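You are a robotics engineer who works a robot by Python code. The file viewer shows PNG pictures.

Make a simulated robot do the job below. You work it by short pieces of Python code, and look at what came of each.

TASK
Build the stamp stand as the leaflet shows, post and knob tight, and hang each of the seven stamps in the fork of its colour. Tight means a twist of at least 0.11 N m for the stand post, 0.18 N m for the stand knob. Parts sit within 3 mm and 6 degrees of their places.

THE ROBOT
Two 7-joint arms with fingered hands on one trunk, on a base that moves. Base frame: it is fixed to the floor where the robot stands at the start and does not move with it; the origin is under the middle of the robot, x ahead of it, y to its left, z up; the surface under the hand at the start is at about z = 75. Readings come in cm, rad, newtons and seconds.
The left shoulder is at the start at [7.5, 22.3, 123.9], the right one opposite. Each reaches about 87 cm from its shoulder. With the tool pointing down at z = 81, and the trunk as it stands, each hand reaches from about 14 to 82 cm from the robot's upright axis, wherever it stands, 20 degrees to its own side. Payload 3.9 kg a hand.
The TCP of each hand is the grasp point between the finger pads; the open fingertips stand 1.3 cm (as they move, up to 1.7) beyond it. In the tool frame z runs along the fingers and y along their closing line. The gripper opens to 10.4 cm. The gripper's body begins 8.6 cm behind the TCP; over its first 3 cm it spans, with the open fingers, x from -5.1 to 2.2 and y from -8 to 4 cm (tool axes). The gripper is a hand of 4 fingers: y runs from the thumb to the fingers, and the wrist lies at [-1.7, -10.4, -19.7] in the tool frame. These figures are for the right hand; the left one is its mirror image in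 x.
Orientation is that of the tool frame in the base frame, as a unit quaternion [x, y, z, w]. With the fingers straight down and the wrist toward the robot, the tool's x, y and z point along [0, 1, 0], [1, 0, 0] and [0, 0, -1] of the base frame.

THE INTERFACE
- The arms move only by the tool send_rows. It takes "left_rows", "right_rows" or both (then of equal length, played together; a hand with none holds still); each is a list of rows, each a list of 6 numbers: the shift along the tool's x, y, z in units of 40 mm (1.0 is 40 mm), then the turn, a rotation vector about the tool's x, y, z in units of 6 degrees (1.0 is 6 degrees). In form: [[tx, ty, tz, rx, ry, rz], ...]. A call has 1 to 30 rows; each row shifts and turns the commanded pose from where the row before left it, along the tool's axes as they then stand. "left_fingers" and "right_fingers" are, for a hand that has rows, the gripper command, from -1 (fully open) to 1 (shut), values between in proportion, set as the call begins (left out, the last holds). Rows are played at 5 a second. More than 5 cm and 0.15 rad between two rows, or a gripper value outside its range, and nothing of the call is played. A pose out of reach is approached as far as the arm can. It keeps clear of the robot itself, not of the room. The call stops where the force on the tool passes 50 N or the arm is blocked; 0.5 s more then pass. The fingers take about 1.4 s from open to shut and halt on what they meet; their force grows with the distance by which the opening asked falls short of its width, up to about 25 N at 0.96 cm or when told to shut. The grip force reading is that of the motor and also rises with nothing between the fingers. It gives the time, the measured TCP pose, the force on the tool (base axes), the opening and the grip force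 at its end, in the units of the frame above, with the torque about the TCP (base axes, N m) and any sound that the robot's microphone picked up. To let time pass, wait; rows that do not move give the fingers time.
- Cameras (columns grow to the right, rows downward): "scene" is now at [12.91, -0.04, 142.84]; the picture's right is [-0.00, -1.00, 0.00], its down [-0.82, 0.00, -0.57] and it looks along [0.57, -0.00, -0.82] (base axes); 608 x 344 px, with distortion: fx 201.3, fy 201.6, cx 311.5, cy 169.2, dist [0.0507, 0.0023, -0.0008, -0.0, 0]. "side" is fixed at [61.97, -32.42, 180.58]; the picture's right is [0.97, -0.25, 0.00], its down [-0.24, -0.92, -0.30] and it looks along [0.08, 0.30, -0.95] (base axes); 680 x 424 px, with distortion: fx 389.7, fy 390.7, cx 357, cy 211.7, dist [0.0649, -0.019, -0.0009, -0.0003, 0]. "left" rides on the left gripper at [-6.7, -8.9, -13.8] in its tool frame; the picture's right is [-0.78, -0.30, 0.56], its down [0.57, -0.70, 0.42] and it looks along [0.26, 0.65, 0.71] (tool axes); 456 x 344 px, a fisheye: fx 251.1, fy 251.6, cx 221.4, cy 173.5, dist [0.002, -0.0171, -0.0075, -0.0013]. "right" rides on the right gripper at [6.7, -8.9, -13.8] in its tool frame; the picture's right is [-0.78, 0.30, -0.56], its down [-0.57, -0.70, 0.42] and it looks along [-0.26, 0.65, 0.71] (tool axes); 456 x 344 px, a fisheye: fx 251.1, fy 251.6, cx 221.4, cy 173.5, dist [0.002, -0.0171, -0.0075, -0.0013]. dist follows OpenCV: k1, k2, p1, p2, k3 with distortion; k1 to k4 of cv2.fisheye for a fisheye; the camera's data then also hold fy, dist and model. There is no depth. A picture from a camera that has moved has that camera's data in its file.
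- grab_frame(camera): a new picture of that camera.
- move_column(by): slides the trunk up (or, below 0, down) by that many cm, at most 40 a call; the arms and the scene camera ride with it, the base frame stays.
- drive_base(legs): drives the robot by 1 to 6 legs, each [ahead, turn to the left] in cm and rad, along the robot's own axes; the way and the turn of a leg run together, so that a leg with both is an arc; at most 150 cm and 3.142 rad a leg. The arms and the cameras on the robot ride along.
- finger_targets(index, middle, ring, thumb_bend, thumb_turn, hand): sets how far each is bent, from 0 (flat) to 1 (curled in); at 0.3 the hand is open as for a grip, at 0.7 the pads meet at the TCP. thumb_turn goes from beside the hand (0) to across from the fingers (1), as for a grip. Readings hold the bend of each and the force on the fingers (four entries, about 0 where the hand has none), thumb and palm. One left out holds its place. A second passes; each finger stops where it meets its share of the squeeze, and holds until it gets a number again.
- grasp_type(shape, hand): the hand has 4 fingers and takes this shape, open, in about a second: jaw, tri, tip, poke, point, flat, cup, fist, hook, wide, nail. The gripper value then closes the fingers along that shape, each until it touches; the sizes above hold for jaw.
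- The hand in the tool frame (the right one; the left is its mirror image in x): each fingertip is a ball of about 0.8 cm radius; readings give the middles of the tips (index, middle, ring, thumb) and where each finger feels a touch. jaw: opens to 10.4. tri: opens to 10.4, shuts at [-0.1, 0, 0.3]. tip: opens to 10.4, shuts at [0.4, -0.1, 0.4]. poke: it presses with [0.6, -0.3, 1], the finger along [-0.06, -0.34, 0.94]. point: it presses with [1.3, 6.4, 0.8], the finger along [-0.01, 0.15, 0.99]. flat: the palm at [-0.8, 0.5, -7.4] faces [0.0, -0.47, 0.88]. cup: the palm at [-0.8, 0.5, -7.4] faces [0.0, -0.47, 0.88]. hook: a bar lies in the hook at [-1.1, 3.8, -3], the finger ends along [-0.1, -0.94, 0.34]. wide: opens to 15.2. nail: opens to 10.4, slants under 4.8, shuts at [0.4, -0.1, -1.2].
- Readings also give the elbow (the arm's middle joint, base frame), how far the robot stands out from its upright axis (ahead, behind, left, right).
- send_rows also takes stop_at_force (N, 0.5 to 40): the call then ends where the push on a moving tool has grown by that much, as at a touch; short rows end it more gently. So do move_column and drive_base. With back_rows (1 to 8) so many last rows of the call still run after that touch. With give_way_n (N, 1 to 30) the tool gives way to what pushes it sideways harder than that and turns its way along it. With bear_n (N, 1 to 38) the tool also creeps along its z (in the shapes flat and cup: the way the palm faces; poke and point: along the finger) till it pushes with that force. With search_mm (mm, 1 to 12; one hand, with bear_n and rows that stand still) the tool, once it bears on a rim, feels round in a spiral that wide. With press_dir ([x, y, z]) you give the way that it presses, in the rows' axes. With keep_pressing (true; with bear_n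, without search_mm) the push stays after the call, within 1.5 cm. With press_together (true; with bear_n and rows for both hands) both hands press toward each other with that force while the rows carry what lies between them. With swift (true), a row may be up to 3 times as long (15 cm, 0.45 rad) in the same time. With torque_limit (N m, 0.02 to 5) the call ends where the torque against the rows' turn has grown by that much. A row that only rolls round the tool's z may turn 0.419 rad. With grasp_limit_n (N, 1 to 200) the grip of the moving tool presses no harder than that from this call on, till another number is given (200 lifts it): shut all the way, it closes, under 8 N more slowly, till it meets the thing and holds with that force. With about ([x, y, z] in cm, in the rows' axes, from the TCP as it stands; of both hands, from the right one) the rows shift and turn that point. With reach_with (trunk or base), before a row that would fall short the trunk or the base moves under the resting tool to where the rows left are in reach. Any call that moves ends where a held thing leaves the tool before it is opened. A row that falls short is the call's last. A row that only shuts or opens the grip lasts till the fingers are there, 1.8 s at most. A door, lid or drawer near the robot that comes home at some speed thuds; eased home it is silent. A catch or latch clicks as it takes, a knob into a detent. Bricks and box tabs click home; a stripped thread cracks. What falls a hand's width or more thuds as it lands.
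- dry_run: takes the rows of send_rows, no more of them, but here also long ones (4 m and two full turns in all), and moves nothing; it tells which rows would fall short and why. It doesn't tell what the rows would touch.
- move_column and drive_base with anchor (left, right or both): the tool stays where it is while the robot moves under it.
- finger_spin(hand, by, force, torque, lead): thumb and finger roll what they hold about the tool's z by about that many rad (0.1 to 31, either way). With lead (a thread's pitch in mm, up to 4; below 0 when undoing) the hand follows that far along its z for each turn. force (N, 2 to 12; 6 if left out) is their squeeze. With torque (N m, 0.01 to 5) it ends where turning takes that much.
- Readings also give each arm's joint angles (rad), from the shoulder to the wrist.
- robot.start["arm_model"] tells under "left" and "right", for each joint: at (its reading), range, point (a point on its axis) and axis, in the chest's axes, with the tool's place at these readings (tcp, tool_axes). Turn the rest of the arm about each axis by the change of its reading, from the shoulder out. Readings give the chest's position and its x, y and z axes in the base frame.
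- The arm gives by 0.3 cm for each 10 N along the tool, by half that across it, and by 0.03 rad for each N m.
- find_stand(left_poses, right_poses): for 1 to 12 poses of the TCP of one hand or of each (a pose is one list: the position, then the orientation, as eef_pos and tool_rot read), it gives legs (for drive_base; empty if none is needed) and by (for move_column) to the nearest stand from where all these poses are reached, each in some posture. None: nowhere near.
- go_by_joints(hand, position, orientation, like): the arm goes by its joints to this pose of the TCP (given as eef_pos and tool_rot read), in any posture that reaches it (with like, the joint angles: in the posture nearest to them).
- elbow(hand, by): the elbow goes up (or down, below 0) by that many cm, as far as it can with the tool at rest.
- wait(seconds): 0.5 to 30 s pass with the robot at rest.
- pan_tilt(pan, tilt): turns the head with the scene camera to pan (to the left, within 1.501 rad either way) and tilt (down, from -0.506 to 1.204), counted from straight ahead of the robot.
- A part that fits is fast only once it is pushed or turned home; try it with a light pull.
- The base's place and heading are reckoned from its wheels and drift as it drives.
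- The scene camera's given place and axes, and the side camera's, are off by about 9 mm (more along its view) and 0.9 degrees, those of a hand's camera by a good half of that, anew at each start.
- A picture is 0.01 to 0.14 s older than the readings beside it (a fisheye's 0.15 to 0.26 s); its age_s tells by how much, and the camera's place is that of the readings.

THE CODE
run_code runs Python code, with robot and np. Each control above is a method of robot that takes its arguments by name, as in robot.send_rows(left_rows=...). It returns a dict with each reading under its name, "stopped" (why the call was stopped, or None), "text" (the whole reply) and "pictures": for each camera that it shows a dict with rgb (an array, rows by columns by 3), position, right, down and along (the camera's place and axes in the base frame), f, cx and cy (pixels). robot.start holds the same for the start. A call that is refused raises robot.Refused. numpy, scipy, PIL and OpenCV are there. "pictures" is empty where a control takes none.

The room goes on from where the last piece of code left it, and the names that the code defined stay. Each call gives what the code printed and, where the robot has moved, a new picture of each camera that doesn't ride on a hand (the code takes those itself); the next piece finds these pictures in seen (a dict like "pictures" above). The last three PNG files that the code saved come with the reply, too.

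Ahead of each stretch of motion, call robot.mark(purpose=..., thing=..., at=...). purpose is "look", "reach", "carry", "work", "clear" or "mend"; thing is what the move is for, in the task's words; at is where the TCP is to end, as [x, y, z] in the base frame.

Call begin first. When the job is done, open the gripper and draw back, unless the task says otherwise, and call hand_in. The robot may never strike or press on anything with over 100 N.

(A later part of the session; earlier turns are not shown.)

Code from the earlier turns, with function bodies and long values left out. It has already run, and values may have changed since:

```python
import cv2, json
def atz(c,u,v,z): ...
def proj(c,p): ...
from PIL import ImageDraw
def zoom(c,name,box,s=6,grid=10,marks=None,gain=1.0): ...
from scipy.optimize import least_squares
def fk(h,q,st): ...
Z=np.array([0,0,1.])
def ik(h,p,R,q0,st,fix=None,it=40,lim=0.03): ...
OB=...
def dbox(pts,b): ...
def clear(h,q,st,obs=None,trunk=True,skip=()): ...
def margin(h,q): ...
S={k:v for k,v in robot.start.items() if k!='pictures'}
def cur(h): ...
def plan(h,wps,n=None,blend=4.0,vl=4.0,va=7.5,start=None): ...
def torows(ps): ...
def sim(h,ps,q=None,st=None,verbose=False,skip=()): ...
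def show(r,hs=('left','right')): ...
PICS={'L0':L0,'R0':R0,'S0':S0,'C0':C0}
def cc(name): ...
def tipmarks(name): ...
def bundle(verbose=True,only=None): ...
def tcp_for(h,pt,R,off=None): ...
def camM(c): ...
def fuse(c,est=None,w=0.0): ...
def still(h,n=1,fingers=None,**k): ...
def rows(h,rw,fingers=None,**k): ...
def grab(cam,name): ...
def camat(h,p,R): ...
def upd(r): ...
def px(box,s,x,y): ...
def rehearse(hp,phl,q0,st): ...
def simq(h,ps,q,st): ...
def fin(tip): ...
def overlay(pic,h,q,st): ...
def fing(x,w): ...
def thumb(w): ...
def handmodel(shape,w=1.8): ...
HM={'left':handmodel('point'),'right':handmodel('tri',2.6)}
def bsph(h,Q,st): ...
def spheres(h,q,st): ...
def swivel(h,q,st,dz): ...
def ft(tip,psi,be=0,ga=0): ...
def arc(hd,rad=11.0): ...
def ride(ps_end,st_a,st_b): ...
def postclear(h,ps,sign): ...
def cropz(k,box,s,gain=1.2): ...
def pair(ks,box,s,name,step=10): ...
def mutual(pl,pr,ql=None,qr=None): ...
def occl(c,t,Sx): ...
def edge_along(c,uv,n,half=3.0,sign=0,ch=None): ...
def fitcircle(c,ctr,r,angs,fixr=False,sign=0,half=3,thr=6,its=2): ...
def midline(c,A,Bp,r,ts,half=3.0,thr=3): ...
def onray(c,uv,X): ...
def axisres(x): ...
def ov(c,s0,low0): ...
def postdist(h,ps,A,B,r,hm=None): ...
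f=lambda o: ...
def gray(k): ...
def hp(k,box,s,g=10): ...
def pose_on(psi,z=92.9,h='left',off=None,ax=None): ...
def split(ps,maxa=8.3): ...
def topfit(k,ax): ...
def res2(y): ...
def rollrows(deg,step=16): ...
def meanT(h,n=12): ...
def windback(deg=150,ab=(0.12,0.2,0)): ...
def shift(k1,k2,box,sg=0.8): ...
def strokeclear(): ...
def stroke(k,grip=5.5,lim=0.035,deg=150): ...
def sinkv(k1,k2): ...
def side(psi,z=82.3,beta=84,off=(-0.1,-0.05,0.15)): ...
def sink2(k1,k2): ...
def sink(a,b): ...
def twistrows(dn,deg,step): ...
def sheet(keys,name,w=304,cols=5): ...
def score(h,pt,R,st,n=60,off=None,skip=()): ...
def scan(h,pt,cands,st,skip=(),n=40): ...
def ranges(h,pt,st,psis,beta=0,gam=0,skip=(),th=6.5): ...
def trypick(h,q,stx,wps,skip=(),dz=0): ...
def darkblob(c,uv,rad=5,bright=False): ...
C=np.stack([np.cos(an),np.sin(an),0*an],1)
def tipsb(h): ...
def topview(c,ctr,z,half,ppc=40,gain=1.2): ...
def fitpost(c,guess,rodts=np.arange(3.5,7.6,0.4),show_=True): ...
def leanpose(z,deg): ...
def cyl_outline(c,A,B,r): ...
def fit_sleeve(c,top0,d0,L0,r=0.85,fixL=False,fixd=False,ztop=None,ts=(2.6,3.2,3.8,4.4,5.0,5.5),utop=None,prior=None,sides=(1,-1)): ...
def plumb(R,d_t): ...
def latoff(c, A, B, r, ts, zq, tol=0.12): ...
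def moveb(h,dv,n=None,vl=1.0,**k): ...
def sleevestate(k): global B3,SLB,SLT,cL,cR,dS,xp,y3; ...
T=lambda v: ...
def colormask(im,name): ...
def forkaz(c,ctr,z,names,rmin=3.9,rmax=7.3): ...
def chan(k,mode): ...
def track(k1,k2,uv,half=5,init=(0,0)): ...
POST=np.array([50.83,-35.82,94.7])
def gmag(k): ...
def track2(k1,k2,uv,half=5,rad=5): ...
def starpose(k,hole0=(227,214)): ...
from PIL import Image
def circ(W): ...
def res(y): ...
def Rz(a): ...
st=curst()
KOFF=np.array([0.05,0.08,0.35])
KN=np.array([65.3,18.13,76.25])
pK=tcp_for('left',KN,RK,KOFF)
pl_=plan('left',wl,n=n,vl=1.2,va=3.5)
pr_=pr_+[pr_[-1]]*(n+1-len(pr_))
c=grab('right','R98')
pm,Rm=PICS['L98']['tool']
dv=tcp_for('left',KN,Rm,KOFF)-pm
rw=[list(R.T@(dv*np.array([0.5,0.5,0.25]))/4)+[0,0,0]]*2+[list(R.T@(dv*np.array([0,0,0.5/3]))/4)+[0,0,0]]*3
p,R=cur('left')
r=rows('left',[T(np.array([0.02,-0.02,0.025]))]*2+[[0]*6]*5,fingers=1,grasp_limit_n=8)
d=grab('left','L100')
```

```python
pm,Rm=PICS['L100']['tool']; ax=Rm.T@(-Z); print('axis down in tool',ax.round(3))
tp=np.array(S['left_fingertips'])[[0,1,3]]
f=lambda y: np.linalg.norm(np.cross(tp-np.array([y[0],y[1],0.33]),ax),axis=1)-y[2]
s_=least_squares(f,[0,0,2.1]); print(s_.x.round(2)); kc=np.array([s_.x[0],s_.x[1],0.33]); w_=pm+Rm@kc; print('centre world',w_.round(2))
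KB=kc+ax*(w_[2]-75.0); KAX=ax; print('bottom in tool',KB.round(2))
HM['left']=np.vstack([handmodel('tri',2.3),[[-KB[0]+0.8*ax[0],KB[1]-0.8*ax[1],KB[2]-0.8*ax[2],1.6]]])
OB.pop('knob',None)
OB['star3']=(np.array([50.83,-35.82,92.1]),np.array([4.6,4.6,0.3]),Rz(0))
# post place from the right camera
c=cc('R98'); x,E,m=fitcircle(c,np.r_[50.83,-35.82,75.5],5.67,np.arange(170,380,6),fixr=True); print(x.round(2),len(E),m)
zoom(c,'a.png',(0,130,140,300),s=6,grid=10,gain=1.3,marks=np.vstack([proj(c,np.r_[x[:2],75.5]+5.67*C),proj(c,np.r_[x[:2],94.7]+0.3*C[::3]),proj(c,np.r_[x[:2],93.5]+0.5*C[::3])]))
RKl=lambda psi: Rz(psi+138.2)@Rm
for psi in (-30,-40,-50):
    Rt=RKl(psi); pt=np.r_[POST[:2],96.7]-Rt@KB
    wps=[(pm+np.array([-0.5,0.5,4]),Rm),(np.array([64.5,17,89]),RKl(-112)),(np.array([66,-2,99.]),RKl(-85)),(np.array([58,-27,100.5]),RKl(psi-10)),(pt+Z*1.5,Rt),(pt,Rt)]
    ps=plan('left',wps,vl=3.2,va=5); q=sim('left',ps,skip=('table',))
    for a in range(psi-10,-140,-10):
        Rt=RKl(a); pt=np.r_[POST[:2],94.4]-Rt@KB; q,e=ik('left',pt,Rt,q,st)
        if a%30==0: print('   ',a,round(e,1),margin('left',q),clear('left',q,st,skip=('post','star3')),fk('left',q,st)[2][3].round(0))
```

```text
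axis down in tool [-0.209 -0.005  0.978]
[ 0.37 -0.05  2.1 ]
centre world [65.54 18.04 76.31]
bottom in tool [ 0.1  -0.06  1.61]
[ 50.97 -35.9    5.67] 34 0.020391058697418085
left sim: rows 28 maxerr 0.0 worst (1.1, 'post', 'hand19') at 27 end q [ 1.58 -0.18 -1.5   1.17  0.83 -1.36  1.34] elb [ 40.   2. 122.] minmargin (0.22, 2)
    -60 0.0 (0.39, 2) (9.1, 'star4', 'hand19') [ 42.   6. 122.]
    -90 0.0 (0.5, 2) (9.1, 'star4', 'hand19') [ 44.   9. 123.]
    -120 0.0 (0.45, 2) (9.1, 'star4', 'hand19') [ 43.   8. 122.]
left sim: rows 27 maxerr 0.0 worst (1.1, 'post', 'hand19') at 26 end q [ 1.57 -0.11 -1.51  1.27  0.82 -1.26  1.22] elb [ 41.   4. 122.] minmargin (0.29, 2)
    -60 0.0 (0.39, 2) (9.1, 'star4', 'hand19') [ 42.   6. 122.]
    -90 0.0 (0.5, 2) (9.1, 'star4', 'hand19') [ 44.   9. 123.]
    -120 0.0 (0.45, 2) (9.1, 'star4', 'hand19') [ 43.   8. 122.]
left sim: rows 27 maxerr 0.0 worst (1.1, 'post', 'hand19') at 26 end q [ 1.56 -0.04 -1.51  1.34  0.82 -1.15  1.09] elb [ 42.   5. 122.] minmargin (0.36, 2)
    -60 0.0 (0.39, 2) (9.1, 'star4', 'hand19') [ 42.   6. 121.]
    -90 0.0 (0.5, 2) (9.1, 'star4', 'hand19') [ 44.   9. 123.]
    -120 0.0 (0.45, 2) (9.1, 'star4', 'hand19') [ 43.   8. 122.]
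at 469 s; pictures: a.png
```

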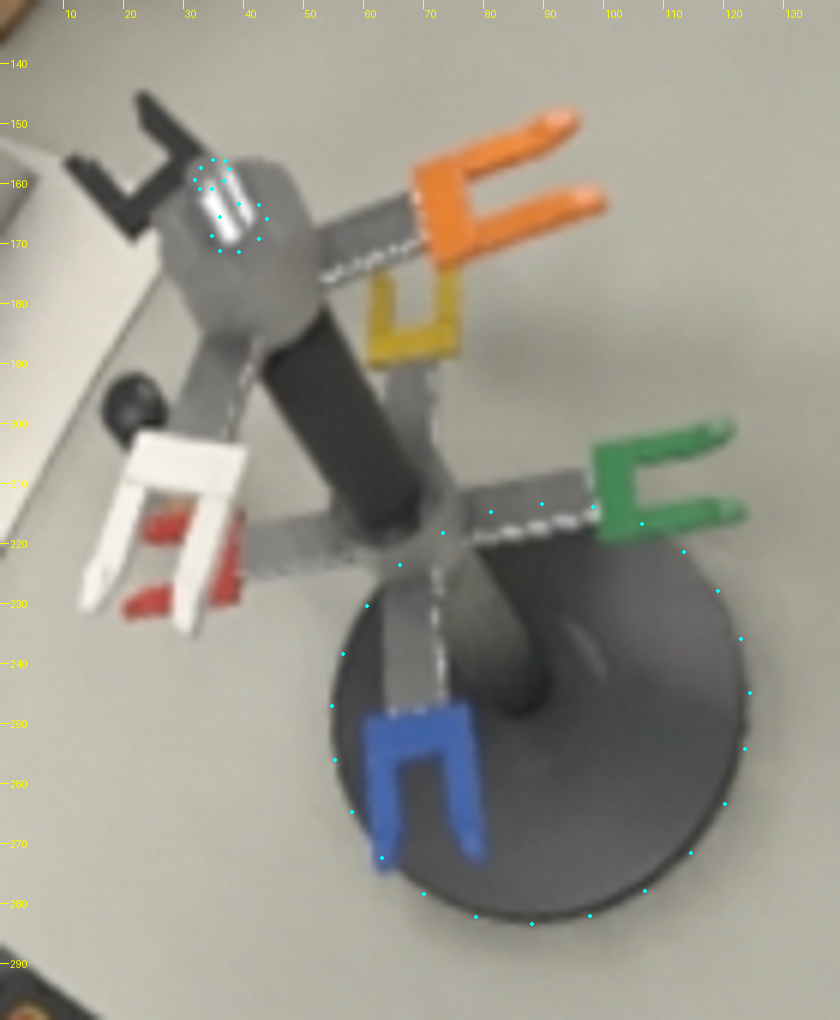

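```python
psi=-42; Rt=RKl(psi); pt=np.r_[POST[:2],96.7]-Rt@KB
wps=[(pm+np.array([-0.5,0.5,4]),Rm),(np.array([64.5,17,89]),RKl(-112)),(np.array([66,-2,99.]),RKl(-85)),(np.array([58,-27,100.5]),RKl(psi-10)),(pt+Z*1.5,Rt),(pt,Rt)]
ps=plan('left',wps,vl=3.0,va=5); q=np.array(S['left_joint angles']); out={}
for pp,RR in ps[1:]:
    q,e=ik('left',pp,RR,q,st); S_,N_=spheres('left',q,st)
    for k,b in OB.items(): out[k]=min(out.get(k,99),round(float((dbox(S_[:,:3],b)-S_[:,3]).min()),1))
print(len(ps),{k:v for k,v in out.items() if v<6}); mutual(ps,[cur('right')])
if min(v for k,v in out.items() if k!='table')>0.8 and len(ps)<=31:
    robot.mark(purpose='carry',thing='stand knob',at=[float(v) for v in pt.round(1)])
    r=upd(robot.send_rows(left_rows=torows(ps))); show(r)
    d=grab('left','L101'); c=grab('right','R101'); pm2,Rm2=PICS['L101']['tool']; kb=pm2+Rm2@KB; print(kb.round(2),(Rm2@KAX).round(3))
    mk=lambda c_: np.vstack([proj(c_,kb+1.47*C),proj(c_,kb+1.72*Z+1.47*C),proj(c_,POST+0.3*C[::3])])
    zoom(d,'a.png',(170,150,330,290),s=7,grid=20,gain=1.5,marks=mk(d)); zoom(c,'b.png',(0,100,120,220),s=8,grid=10,gain=1.5,marks=mk(c))
```

```text
29 {'leaflet': 2.9, 'drawer': 1.4, 'sill': 3.6, 'table': 0.7, 'red': 5.9, 'post': 1.1, 'blue': 2.8, 'star3': 3.5}
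mutual (11.9, 28, 'hand13', 'hand14')
t 475.1 stopped None
left [ 50.84 -36.12  98.39] psi -41.6 z [ 0.143  0.152 -0.978] F [-0.6, 0.6, -0.8] T [0.01, 0.02, -0.01] w 2.14 gf 5.9 ff [2.2, 4.0, 0.1, 0.0, 6.0, 0.1]
   q [ 1.616 -0.087 -1.559  1.281  0.864 -1.196  1.234] elb [40.86, 3.76, 123.76] (1.2, 'post', 'hand19') chest z 124.61
right [ 52.01 -53.12  95.8 ] psi 0.3 z [-0.004  0.425 -0.905] F [0.1, 0.1, -0.3] T [-0.02, -0.03, -0.02] w 4.19 gf 0.0 ff [0.0, 0.0, 0.0, 0.1, 0.1, 0.0]
   q [-0.086  1.243  0.106  1.634  1.745 -1.012 -0.101] elb [8.42, -50.87, 115.59] (9.6, 'cradle', 'hand16') chest z 124.61
   left_touch : [[-0.54, 1.12, 0.37], [0.97, 1.35, 0.18], None, [0.17, -1.53, 0.18]]
   left joints allow a turn about the tool's z of : [1.222, -0.175]
[ 51.17 -35.78  96.84] [ 0.002 -0.001 -1.   ]
at 475 s; pictures: scene, side, a.png, b.png
```

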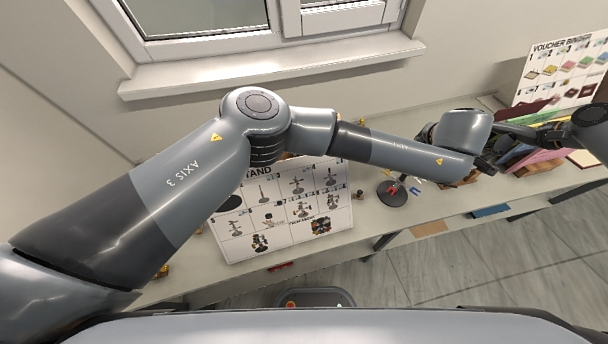

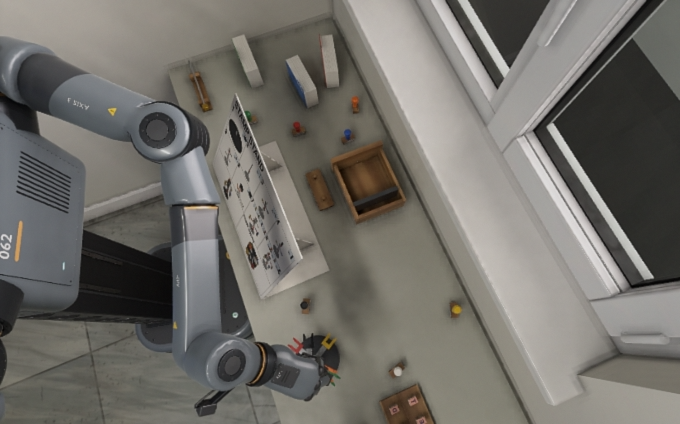

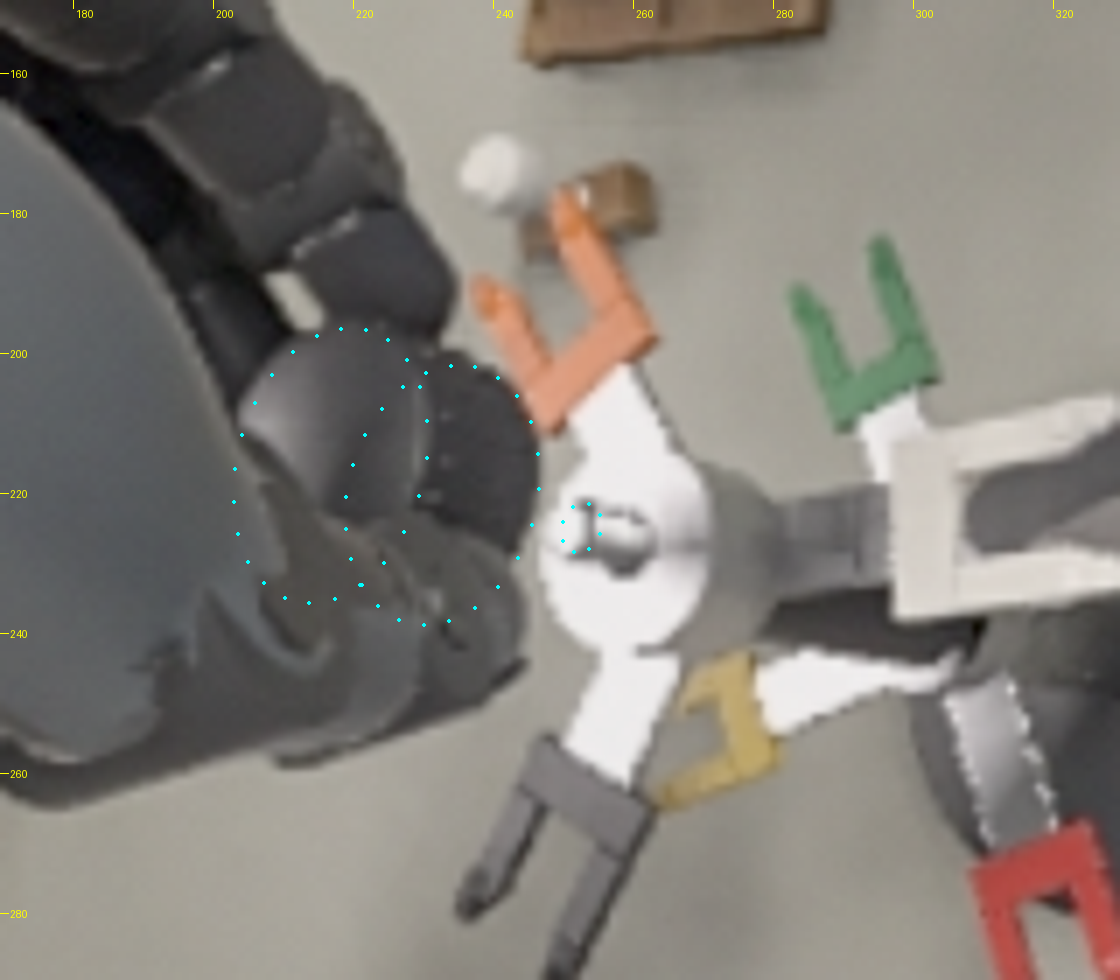

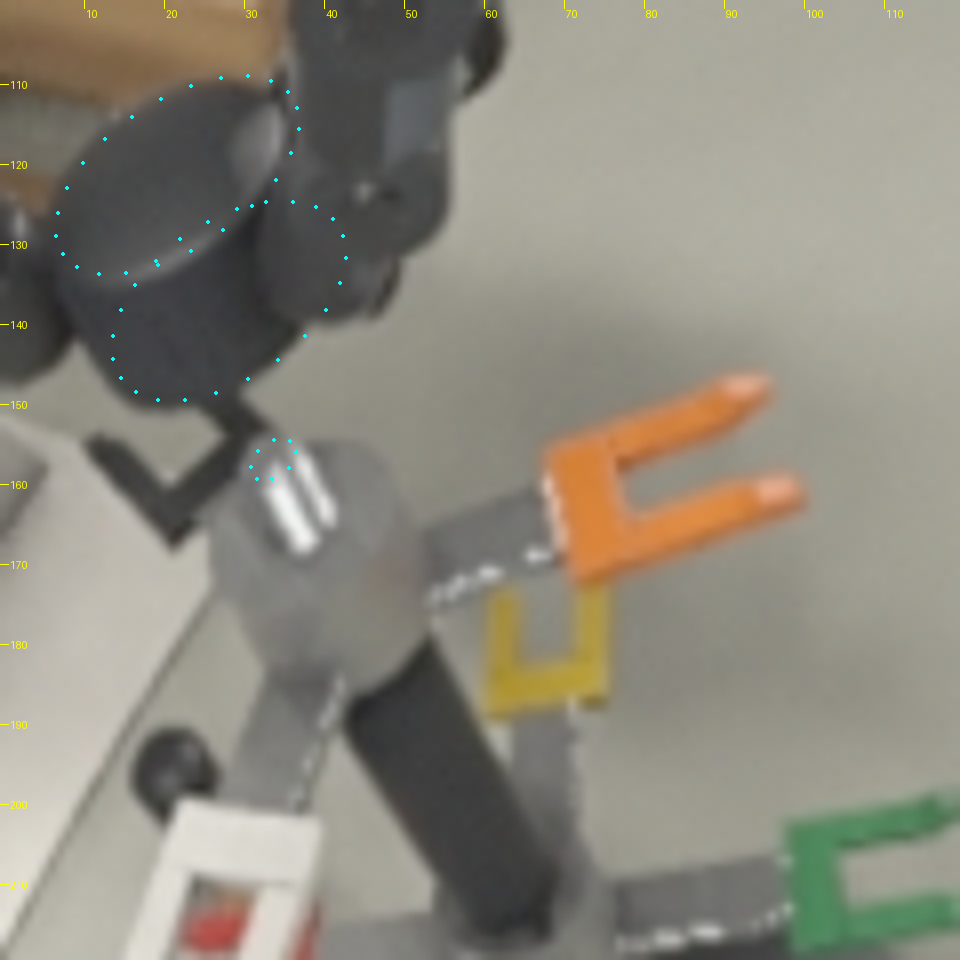

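```python
d=cc('L101'); c=cc('R101')
xh,E,m=fitcircle(d,np.r_[POST[:2],93.5],1.25,list(range(0,360,8)),sign=0,half=2.5); print('hub L',xh.round(2),len(E),m)
print('stud base L',atz(d,259,227.3,93.5).round(2),' top L',atz(d,251.3,226.3,94.7).round(2))
xk,E2,m=fitcircle(d,kb,1.47,list(range(130,280,6)),fixr=True,half=2.5); print('knob bottom L',xk.round(2),len(E2),m)
print('stud base R',atz(c,38.6,166,93.5).round(2),' top R',atz(c,34,157,94.7).round(2))
xk2,E3,m=fitcircle(c,kb,1.47,list(range(140,260,6)),fixr=True,half=2.5); print('knob bottom R',xk2.round(2),len(E3),m)
print(np.round(d['position'],1),np.round(c['position'],1))
zoom(d,'a.png',(225,190,285,250),s=15,grid=10,gain=1.0,marks=np.vstack([E[:,:2],E2[:,:2],proj(d,np.r_[xh[:2],93.5]+0.4*C),proj(d,np.r_[xh[:2],94.7]+0.4*C)]))
zoom(c,'b.png',(0,120,65,185),s=14,grid=10,gain=1.3,marks=np.vstack([E3[:,:2],proj(c,np.r_[xh[:2],93.5]+0.4*C),proj(c,np.r_[xh[:2],94.7]+0.4*C),proj(c,np.r_[xh[:2],93.5]+xh[2]*C)]))
```

```text
hub L [ 51.05 -35.7    1.31] 34 0.015446812002862909
stud base L [ 51.05 -35.75  93.5 ]  top L [ 50.92 -35.68  94.7 ]
knob bottom L [ 51.17 -35.84   1.47] 20 0.0035847536635646993
stud base R [ 50.84 -35.88  93.5 ]  top R [ 50.84 -35.86  94.7 ]
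knob bottom R [ 50.99 -35.76   1.47] 18 0.015436892683994397
[ 37.4 -36.5 110.8] [ 43.5 -52.7 109.9]
at 475 s; pictures: a.png, b.png
```

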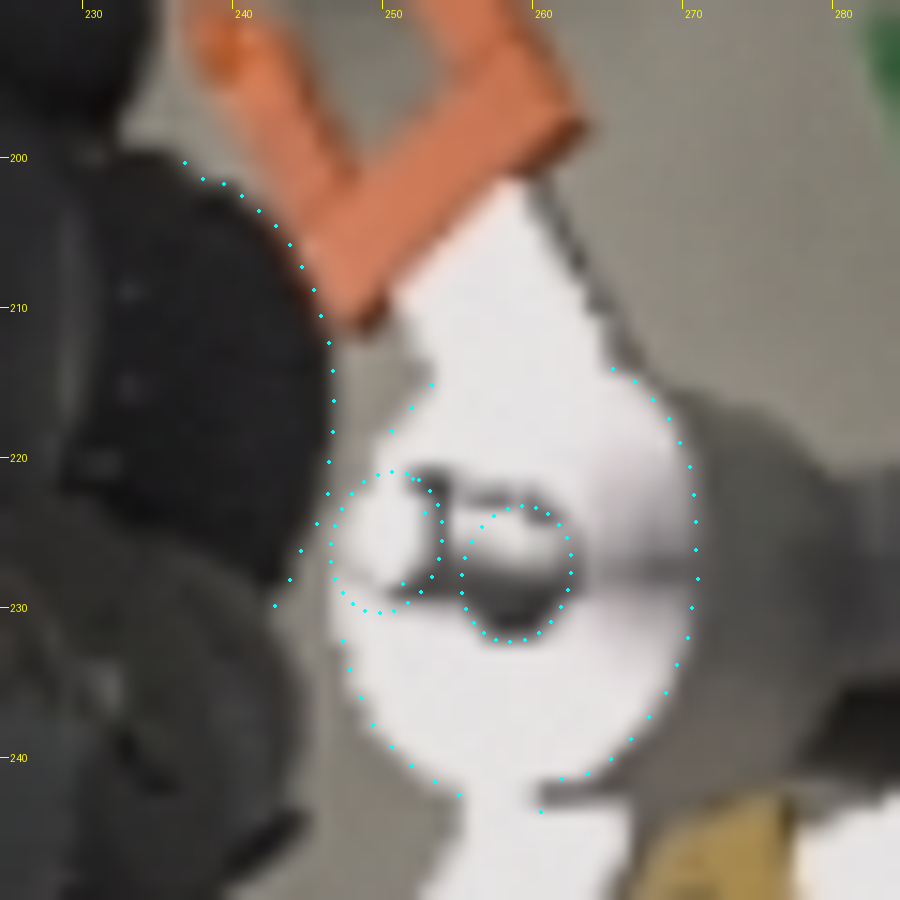

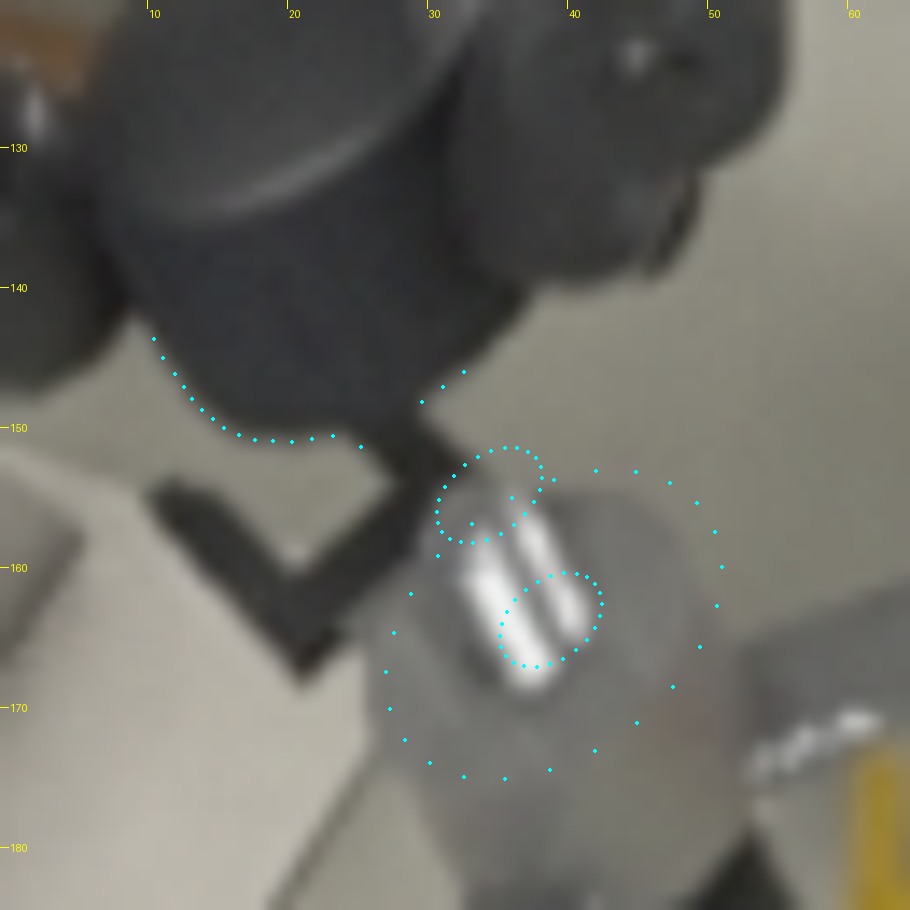

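```python
p,R=cur('left')
rw=[T(np.array([-0.04,0.06,-0.5]))]*2+[T(np.array([0,0,-0.4]))]*2+[T(np.array([0,0,-0.15]))]*7
r=rows('left',rw,stop_at_force=2.2)
d=grab('left','L102'); c=grab('right','R102'); pm2,Rm2=PICS['L102']['tool']; kb=pm2+Rm2@KB; print(kb.round(2),(Rm2@KAX).round(3))
mk=lambda c_: np.vstack([proj(c_,kb+1.47*C),proj(c_,kb+1.72*Z+1.47*C)])
zoom(d,'a.png',(190,170,290,260),s=10,grid=20,gain=1.5,marks=mk(d)); zoom(c,'b.png',(0,120,80,200),s=11,grid=10,gain=1.5,marks=mk(c))
```

```text
t 477.5 stopped None
left [ 50.73 -36.05  95.6 ] psi -41.6 z [ 0.143  0.152 -0.978] F [-0.5, 1.0, 1.8] T [0.0, 0.01, -0.01] w 2.16 gf 6.0 ff [2.5, 3.6, 0.0, 0.1, 6.6, 0.0]
   q [ 1.628 -0.108 -1.644  1.26   0.88  -1.129  1.288] elb [40.79, 3.15, 123.38] (-1.7, 'post', 'hand19') chest z 124.32
   left_touch : [[-0.55, 1.07, 0.45], [1.07, 1.27, 0.3], None, [0.13, -1.48, 0.18]]
   left joints allow a turn about the tool's z of : [1.222, -0.175]
   tips [[-0.84, 1.62, 0.26], [1.14, 1.79, 0.37], [2.94, -0.32, -6.44], [-0.06, -2.11, 0.32]]
[ 51.01 -35.77  94.02] [ 0.002 -0.002 -1.   ]
at 477 s; pictures: scene, side, a.png, b.png
```

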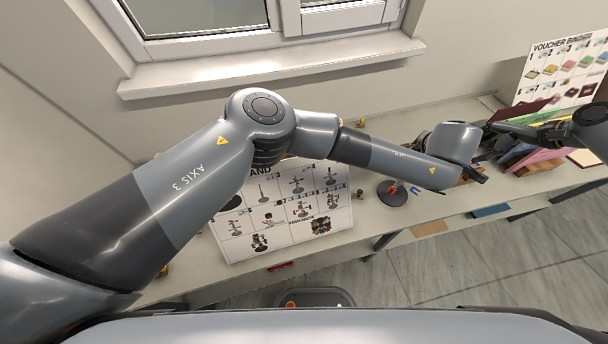

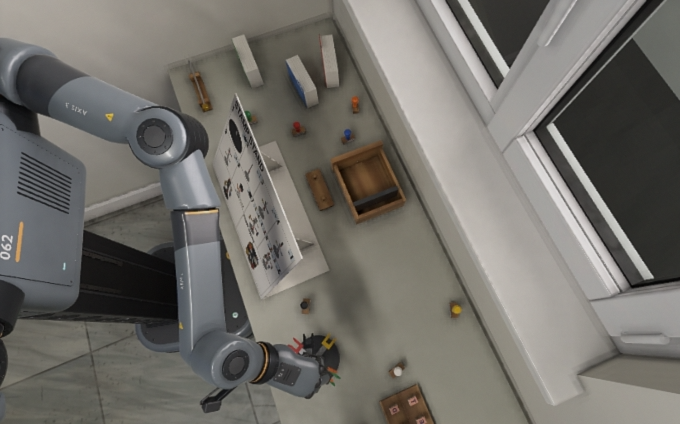

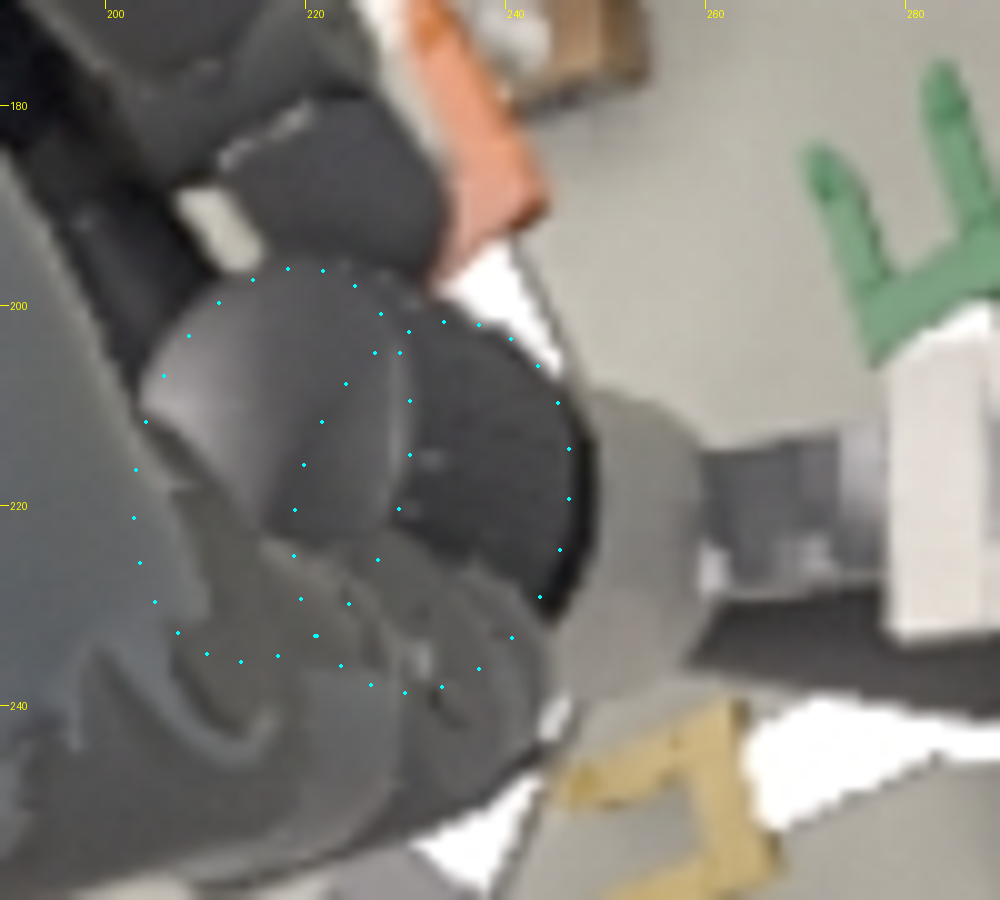

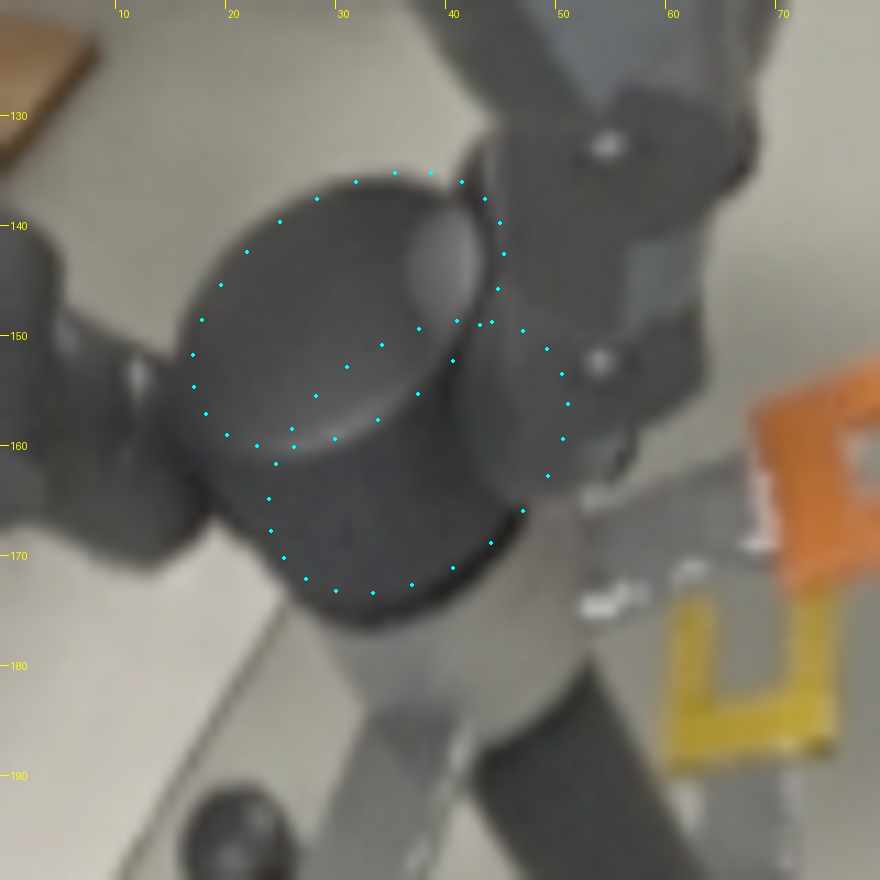

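```python
robot.mark(purpose='work',thing='stand knob',at=[float(v) for v in cur('left')[0].round(1)])
rw=twistrows(KAX/np.linalg.norm(KAX),70,10)
print(robot.dry_run(left_rows=rw)['text'][:120])
r=rows('left',rw,bear_n=3,press_dir=[float(v) for v in KAX],about=[float(v) for v in KB+np.array([0,0.04,0])],torque_limit=0.1)
d=grab('left','L103'); c=grab('right','R103'); pm2,Rm2=PICS['L103']['tool']; kb=pm2+Rm2@KB; print(kb.round(2),(Rm2@KAX).round(3))
zoom(d,'a.png',(150,130,350,300),s=5,grid=20,gain=1.5,marks=mk(d)); zoom(c,'b.png',(0,120,130,250),s=7,grid=10,gain=1.5,marks=mk(c))
```

```text
every row is in reach
left fingertips at the last pose, as now bent (base frame): [[49.4, -37.4, 95.0], [51.1, -38.1, 95
t 479.4 stopped None
left [ 50.61 -35.53  95.46] psi -112.1 z [ 0.197 -0.083 -0.977] F [0.1, -1.9, 3.0] T [-0.02, 0.01, 0.01] w 2.06 gf 8.2 ff [3.8, 5.4, 0.0, 0.1, 7.5, 0.0]
   q [ 1.566  0.082 -1.508  1.26   1.672 -0.656 -0.497] elb [43.7, 8.27, 123.49] (-1.7, 'post', 'hand19') chest z 124.33
   left_touch : [[-0.64, 1.2, 0.37], [1.07, 1.38, 0.27], None, [0.15, -1.44, 0.13]]
   left joints allow a turn about the tool's z of : [0.524, 0.0]
   tips [[-0.84, 1.71, 0.48], [1.14, 1.79, 0.37], [2.94, -0.32, -6.44], [-0.2, -2.03, 0.33]]
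[ 51.   -35.76  93.98] [ 0.005 -0.002 -1.   ]
at 479 s; pictures: scene, side, a.png, b.png
```

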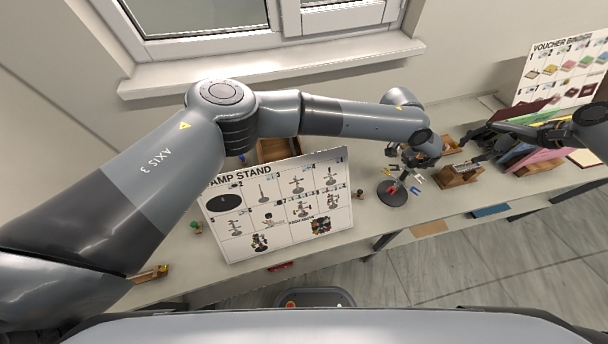

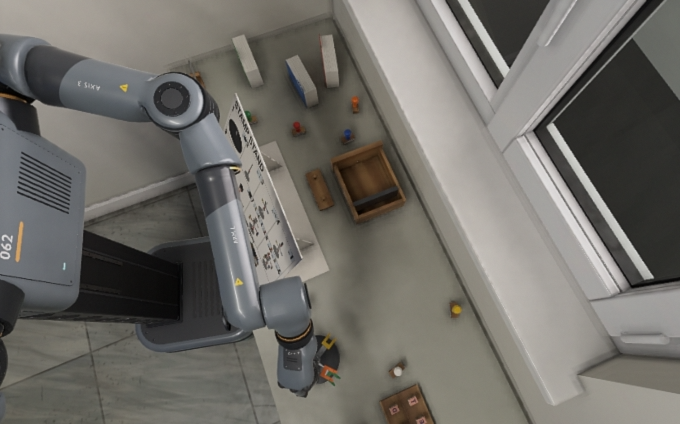

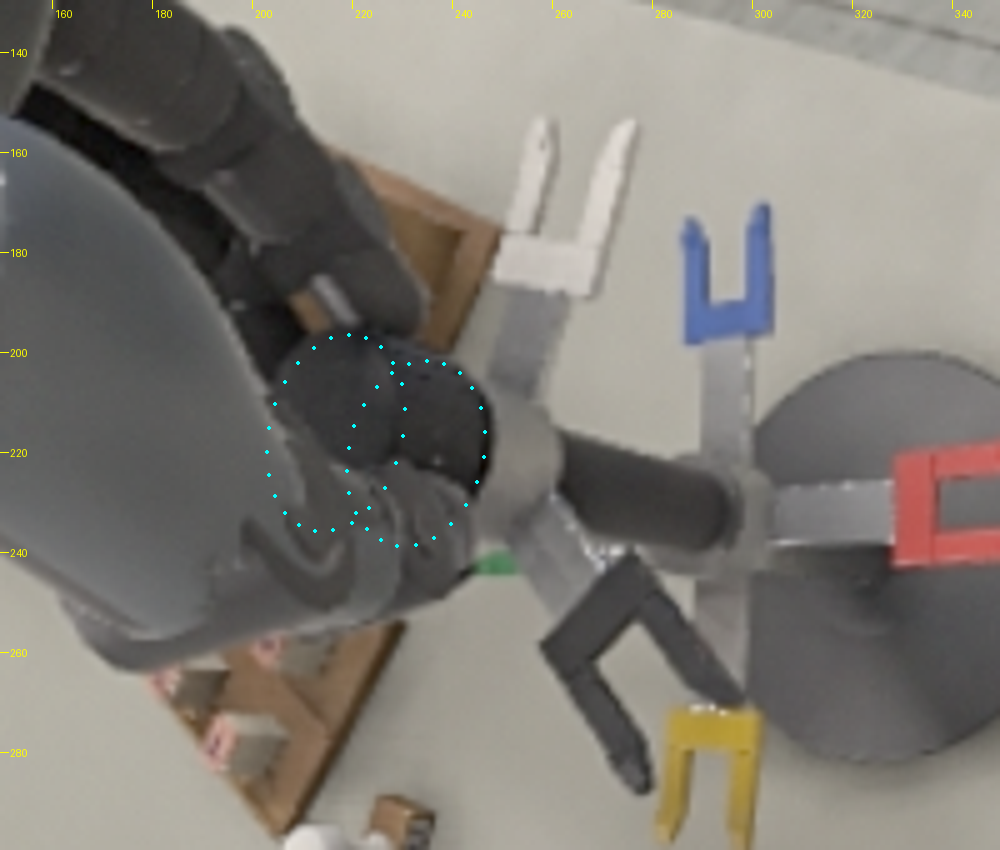

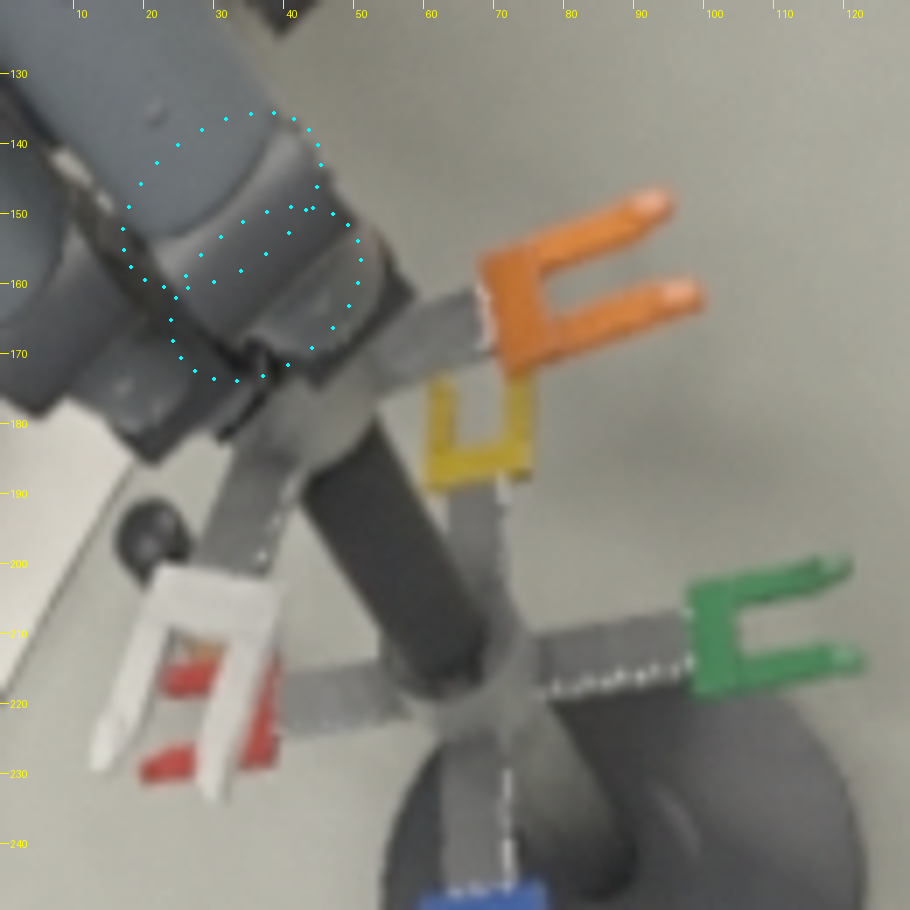

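```python
b=OB['leaflet']; ctr=b[0]; ex,ey,en=b[2].T
print(ex,ey,en)
cand=[]
for k in PICS:
    c=cc(k)
    for nm,(a_,b_) in dict(top=(8.5,11),fin=(-9,11)).items():
        p=ctr+ex*a_+ey*b_; v=p-np.array(c['position']); dist=np.linalg.norm(v)
        if v@np.array(c['along'])/dist<0.4: continue
        uv=proj(c,p); H,W=c['rgb'].shape[:2]
        if not(15<uv[0]<W-15 and 15<uv[1]<H-15): continue
        J=np.array([proj(c,p+ex)-uv,proj(c,p+ey)-uv]); sv=np.linalg.svd(J)[1]
        if v@en*np.sign(en[2])<0: cand.append((nm,k,sv.round(1)))
for nm in('top','fin'): print(nm,sorted([(x[2][1],x[2][0],x[1]) for x in cand if x[0]==nm],reverse=True)[:12])
```

```text
[ 0.15449347 -0.98797289 -0.00642977] [-0.54585444 -0.07992946 -0.83405887] [ 0.82351363  0.13236637 -0.55163797]
top [(np.float64(3.9), np.float64(6.8), 'R0'), (np.float64(3.5), np.float64(6.1), 'R1'), (np.float64(2.5), np.float64(3.3), 'C66'), (np.float64(2.5), np.float64(3.3), 'C33'), (np.float64(2.5), np.float64(3.1), 'C97'), (np.float64(2.5), np.float64(3.1), 'C72'), (np.float64(2.5), np.float64(3.1), 'C69'), (np.float64(2.5), np.float64(3.0), 'C0'), (np.float64(2.3), np.float64(3.0), 'C8'), (np.float64(2.3), np.float64(3.0), 'C4'), (np.float64(2.3), np.float64(3.0), 'C3'), (np.float64(2.3), np.float64(3.0), 'C2')]
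fin [(np.float64(2.8), np.float64(4.1), 'C66'), (np.float64(2.8), np.float64(4.1), 'C33'), (np.float64(2.6), np.float64(3.4), 'C97'), (np.float64(2.6), np.float64(3.4), 'C72'), (np.float64(2.6), np.float64(3.4), 'C69'), (np.float64(2.6), np.float64(3.1), 'C0'), (np.float64(2.5), np.float64(3.3), 'C8'), (np.float64(2.5), np.float64(3.3), 'C4'), (np.float64(2.5), np.float64(3.3), 'C3'), (np.float64(2.5), np.float64(3.3), 'C2'), (np.float64(2.4), np.float64(3.6), 'C26'), (np.float64(2.4), np.float64(2.9), 'C1')]
at 479 s; pictures: none, as the robot has not moved
```

```python
def leafview(c,a0,a1,b0,b1,ppc=40):
    A_,B_=np.meshgrid(np.arange(a0,a1,1/ppc),np.arange(b0,b1,1/ppc)); P_=ctr+A_[...,None]*ex+B_[...,None]*ey
    uv=proj(c,P_.reshape(-1,3)).reshape(*A_.shape,2).astype(np.float32); return cv2.remap(c['rgb'],uv[...,0],uv[...,1],cv2.INTER_LANCZOS4)
ims=[leafview(cc(k),0,21,-3,16,30) for k in ('R0','R1','R97','R96')]
Image.fromarray(np.vstack([np.hstack(ims[:2]),np.hstack(ims[2:])])).save('a.png')
def stack(keys,box,ppc=40):
    ref=None; acc=[]
    for k in keys:
        im=leafview(cc(k),*box,ppc).astype(np.float32); g=cv2.GaussianBlur(im.mean(2),(0,0),4); g=(g-g.mean())/g.std()
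        if ref is None: ref=g; acc.append(im); continue
        Wm=np.eye(2,3,dtype=np.float32); sh,_=cv2.phaseCorrelate(ref,g,cv2.createHanningWindow(g.shape[::-1],cv2.CV_32F)); 
        try:
            cc_,Wm=cv2.findTransformECC(ref,g,Wm,cv2.MOTION_AFFINE,(3,100,1e-5),None,15)
        except Exception as e: continue
        if cc_>0.93: acc.append(cv2.warpAffine(im,Wm,g.shape[::-1],flags=cv2.INTER_LINEAR+cv2.WARP_INVERSE_MAP,borderMode=cv2.BORDER_REPLICATE))
    m=np.mean(acc,0); print(len(acc)); m=m+1.5*(m-cv2.GaussianBlur(m,(0,0),ppc/5)); return np.clip(m,0,255).astype(np.uint8)
ks=['C66','C33','C97','C72','C69','C0','C8','C4','C2','C26','C1','C17']
Image.fromarray(np.hstack([stack(ks,(-16,-3,5,16),50),stack(ks,(4,17,5,16),50)])).save('b.png')
```

```text
12
12
at 479 s; pictures: a.png, b.png
```

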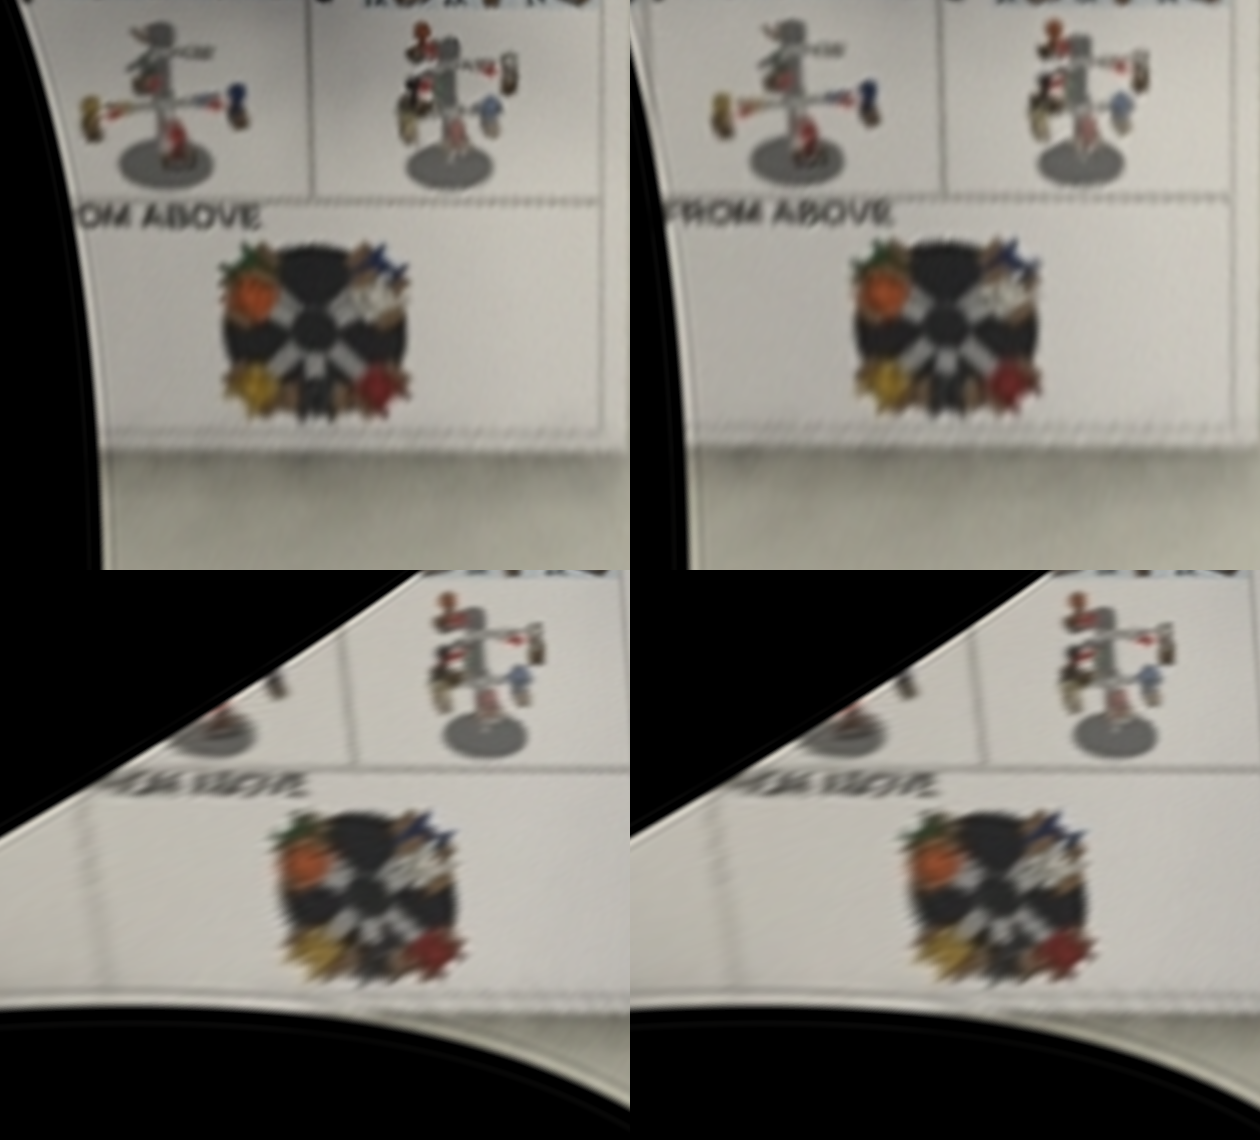

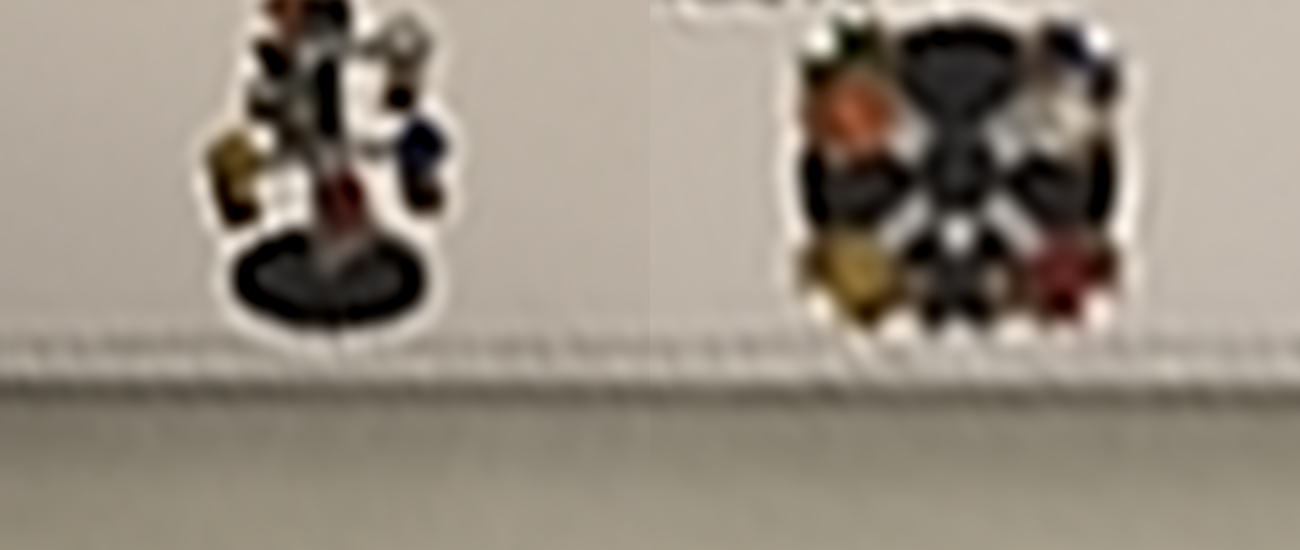

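```python
ST=dict(black=(50.8,-22.8),white=(69.1,-43.3),yellow=(87.4,-33.3),red=(59.65,27.3),blue=(73.05,21.5),orange=(78,31.2),green=(45.5,34.5))
def views(nm,maxd=60):
    out=[]
    for k in PICS:
        if k[0] not in 'LR': continue
        c=cc(k); p=np.r_[ST[nm],77.7]; v=p-np.array(c['position']); dist=np.linalg.norm(v)
        if v@np.array(c['along'])/dist<0.55 or dist>maxd: continue
        uv=proj(c,p); H,W=c['rgb'].shape[:2]
        if not(15<uv[0]<W-15 and 15<uv[1]<H-15): continue
        u,v_=uv
        if c['cam']=='left' and u<250 and 90<v_<280: continue
        if c['cam']=='right' and u>195 and 90<v_<300: continue
        out.append((k,dist,np.degrees(np.arcsin(-v[2]/dist)),np.degrees(np.arctan2(-v[1],-v[0]))))
    return out
def tile(k,p,half=3.6,n=200,gain=1.3):
    c=cc(k); p=np.array(p,float); v=p-np.array(c['position']); dist=np.linalg.norm(v); v/=dist; rt=np.cross(v,Z); rt/=np.linalg.norm(rt); dn=np.cross(v,rt)
    g=(np.arange(n)-n/2+.5)/n*2*half; A_,B_=np.meshgrid(g,g); uv=proj(c,(p+A_[...,None]*rt+B_[...,None]*dn).reshape(-1,3)).reshape(n,n,2).astype(np.float32)
    im=cv2.remap(c['rgb'],uv[...,0],uv[...,1],cv2.INTER_CUBIC); im=Image.fromarray((255*(im/255.)**(1/gain)).astype(np.uint8))
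    ImageDraw.Draw(im).text((3,3),'%s d%.0f el%.0f az%.0f'%(k,dist,np.degrees(np.arcsin(-v[2])),np.degrees(np.arctan2(-v[1],-v[0]))),fill=(255,255,0)); return im
M=Image.new('RGB',(200*7,200*7))
for j,nm in enumerate(ST):
    vs=sorted(views(nm),key=lambda o:o[1]/np.cos(np.radians(min(o[2],80)))**0.7); sel=[]
    for o in vs:
        if all(abs(o[2]-s[2])>8 or abs((o[3]-s[3]+180)%360-180)>20 for s in sel): sel.append(o)
    for i,o in enumerate(sel[:7]): M.paste(tile(o[0],np.r_[ST[nm],77.7]),(200*i,200*j))
M.save('a.png')
```

```text
at 479 s; pictures: a.png
```

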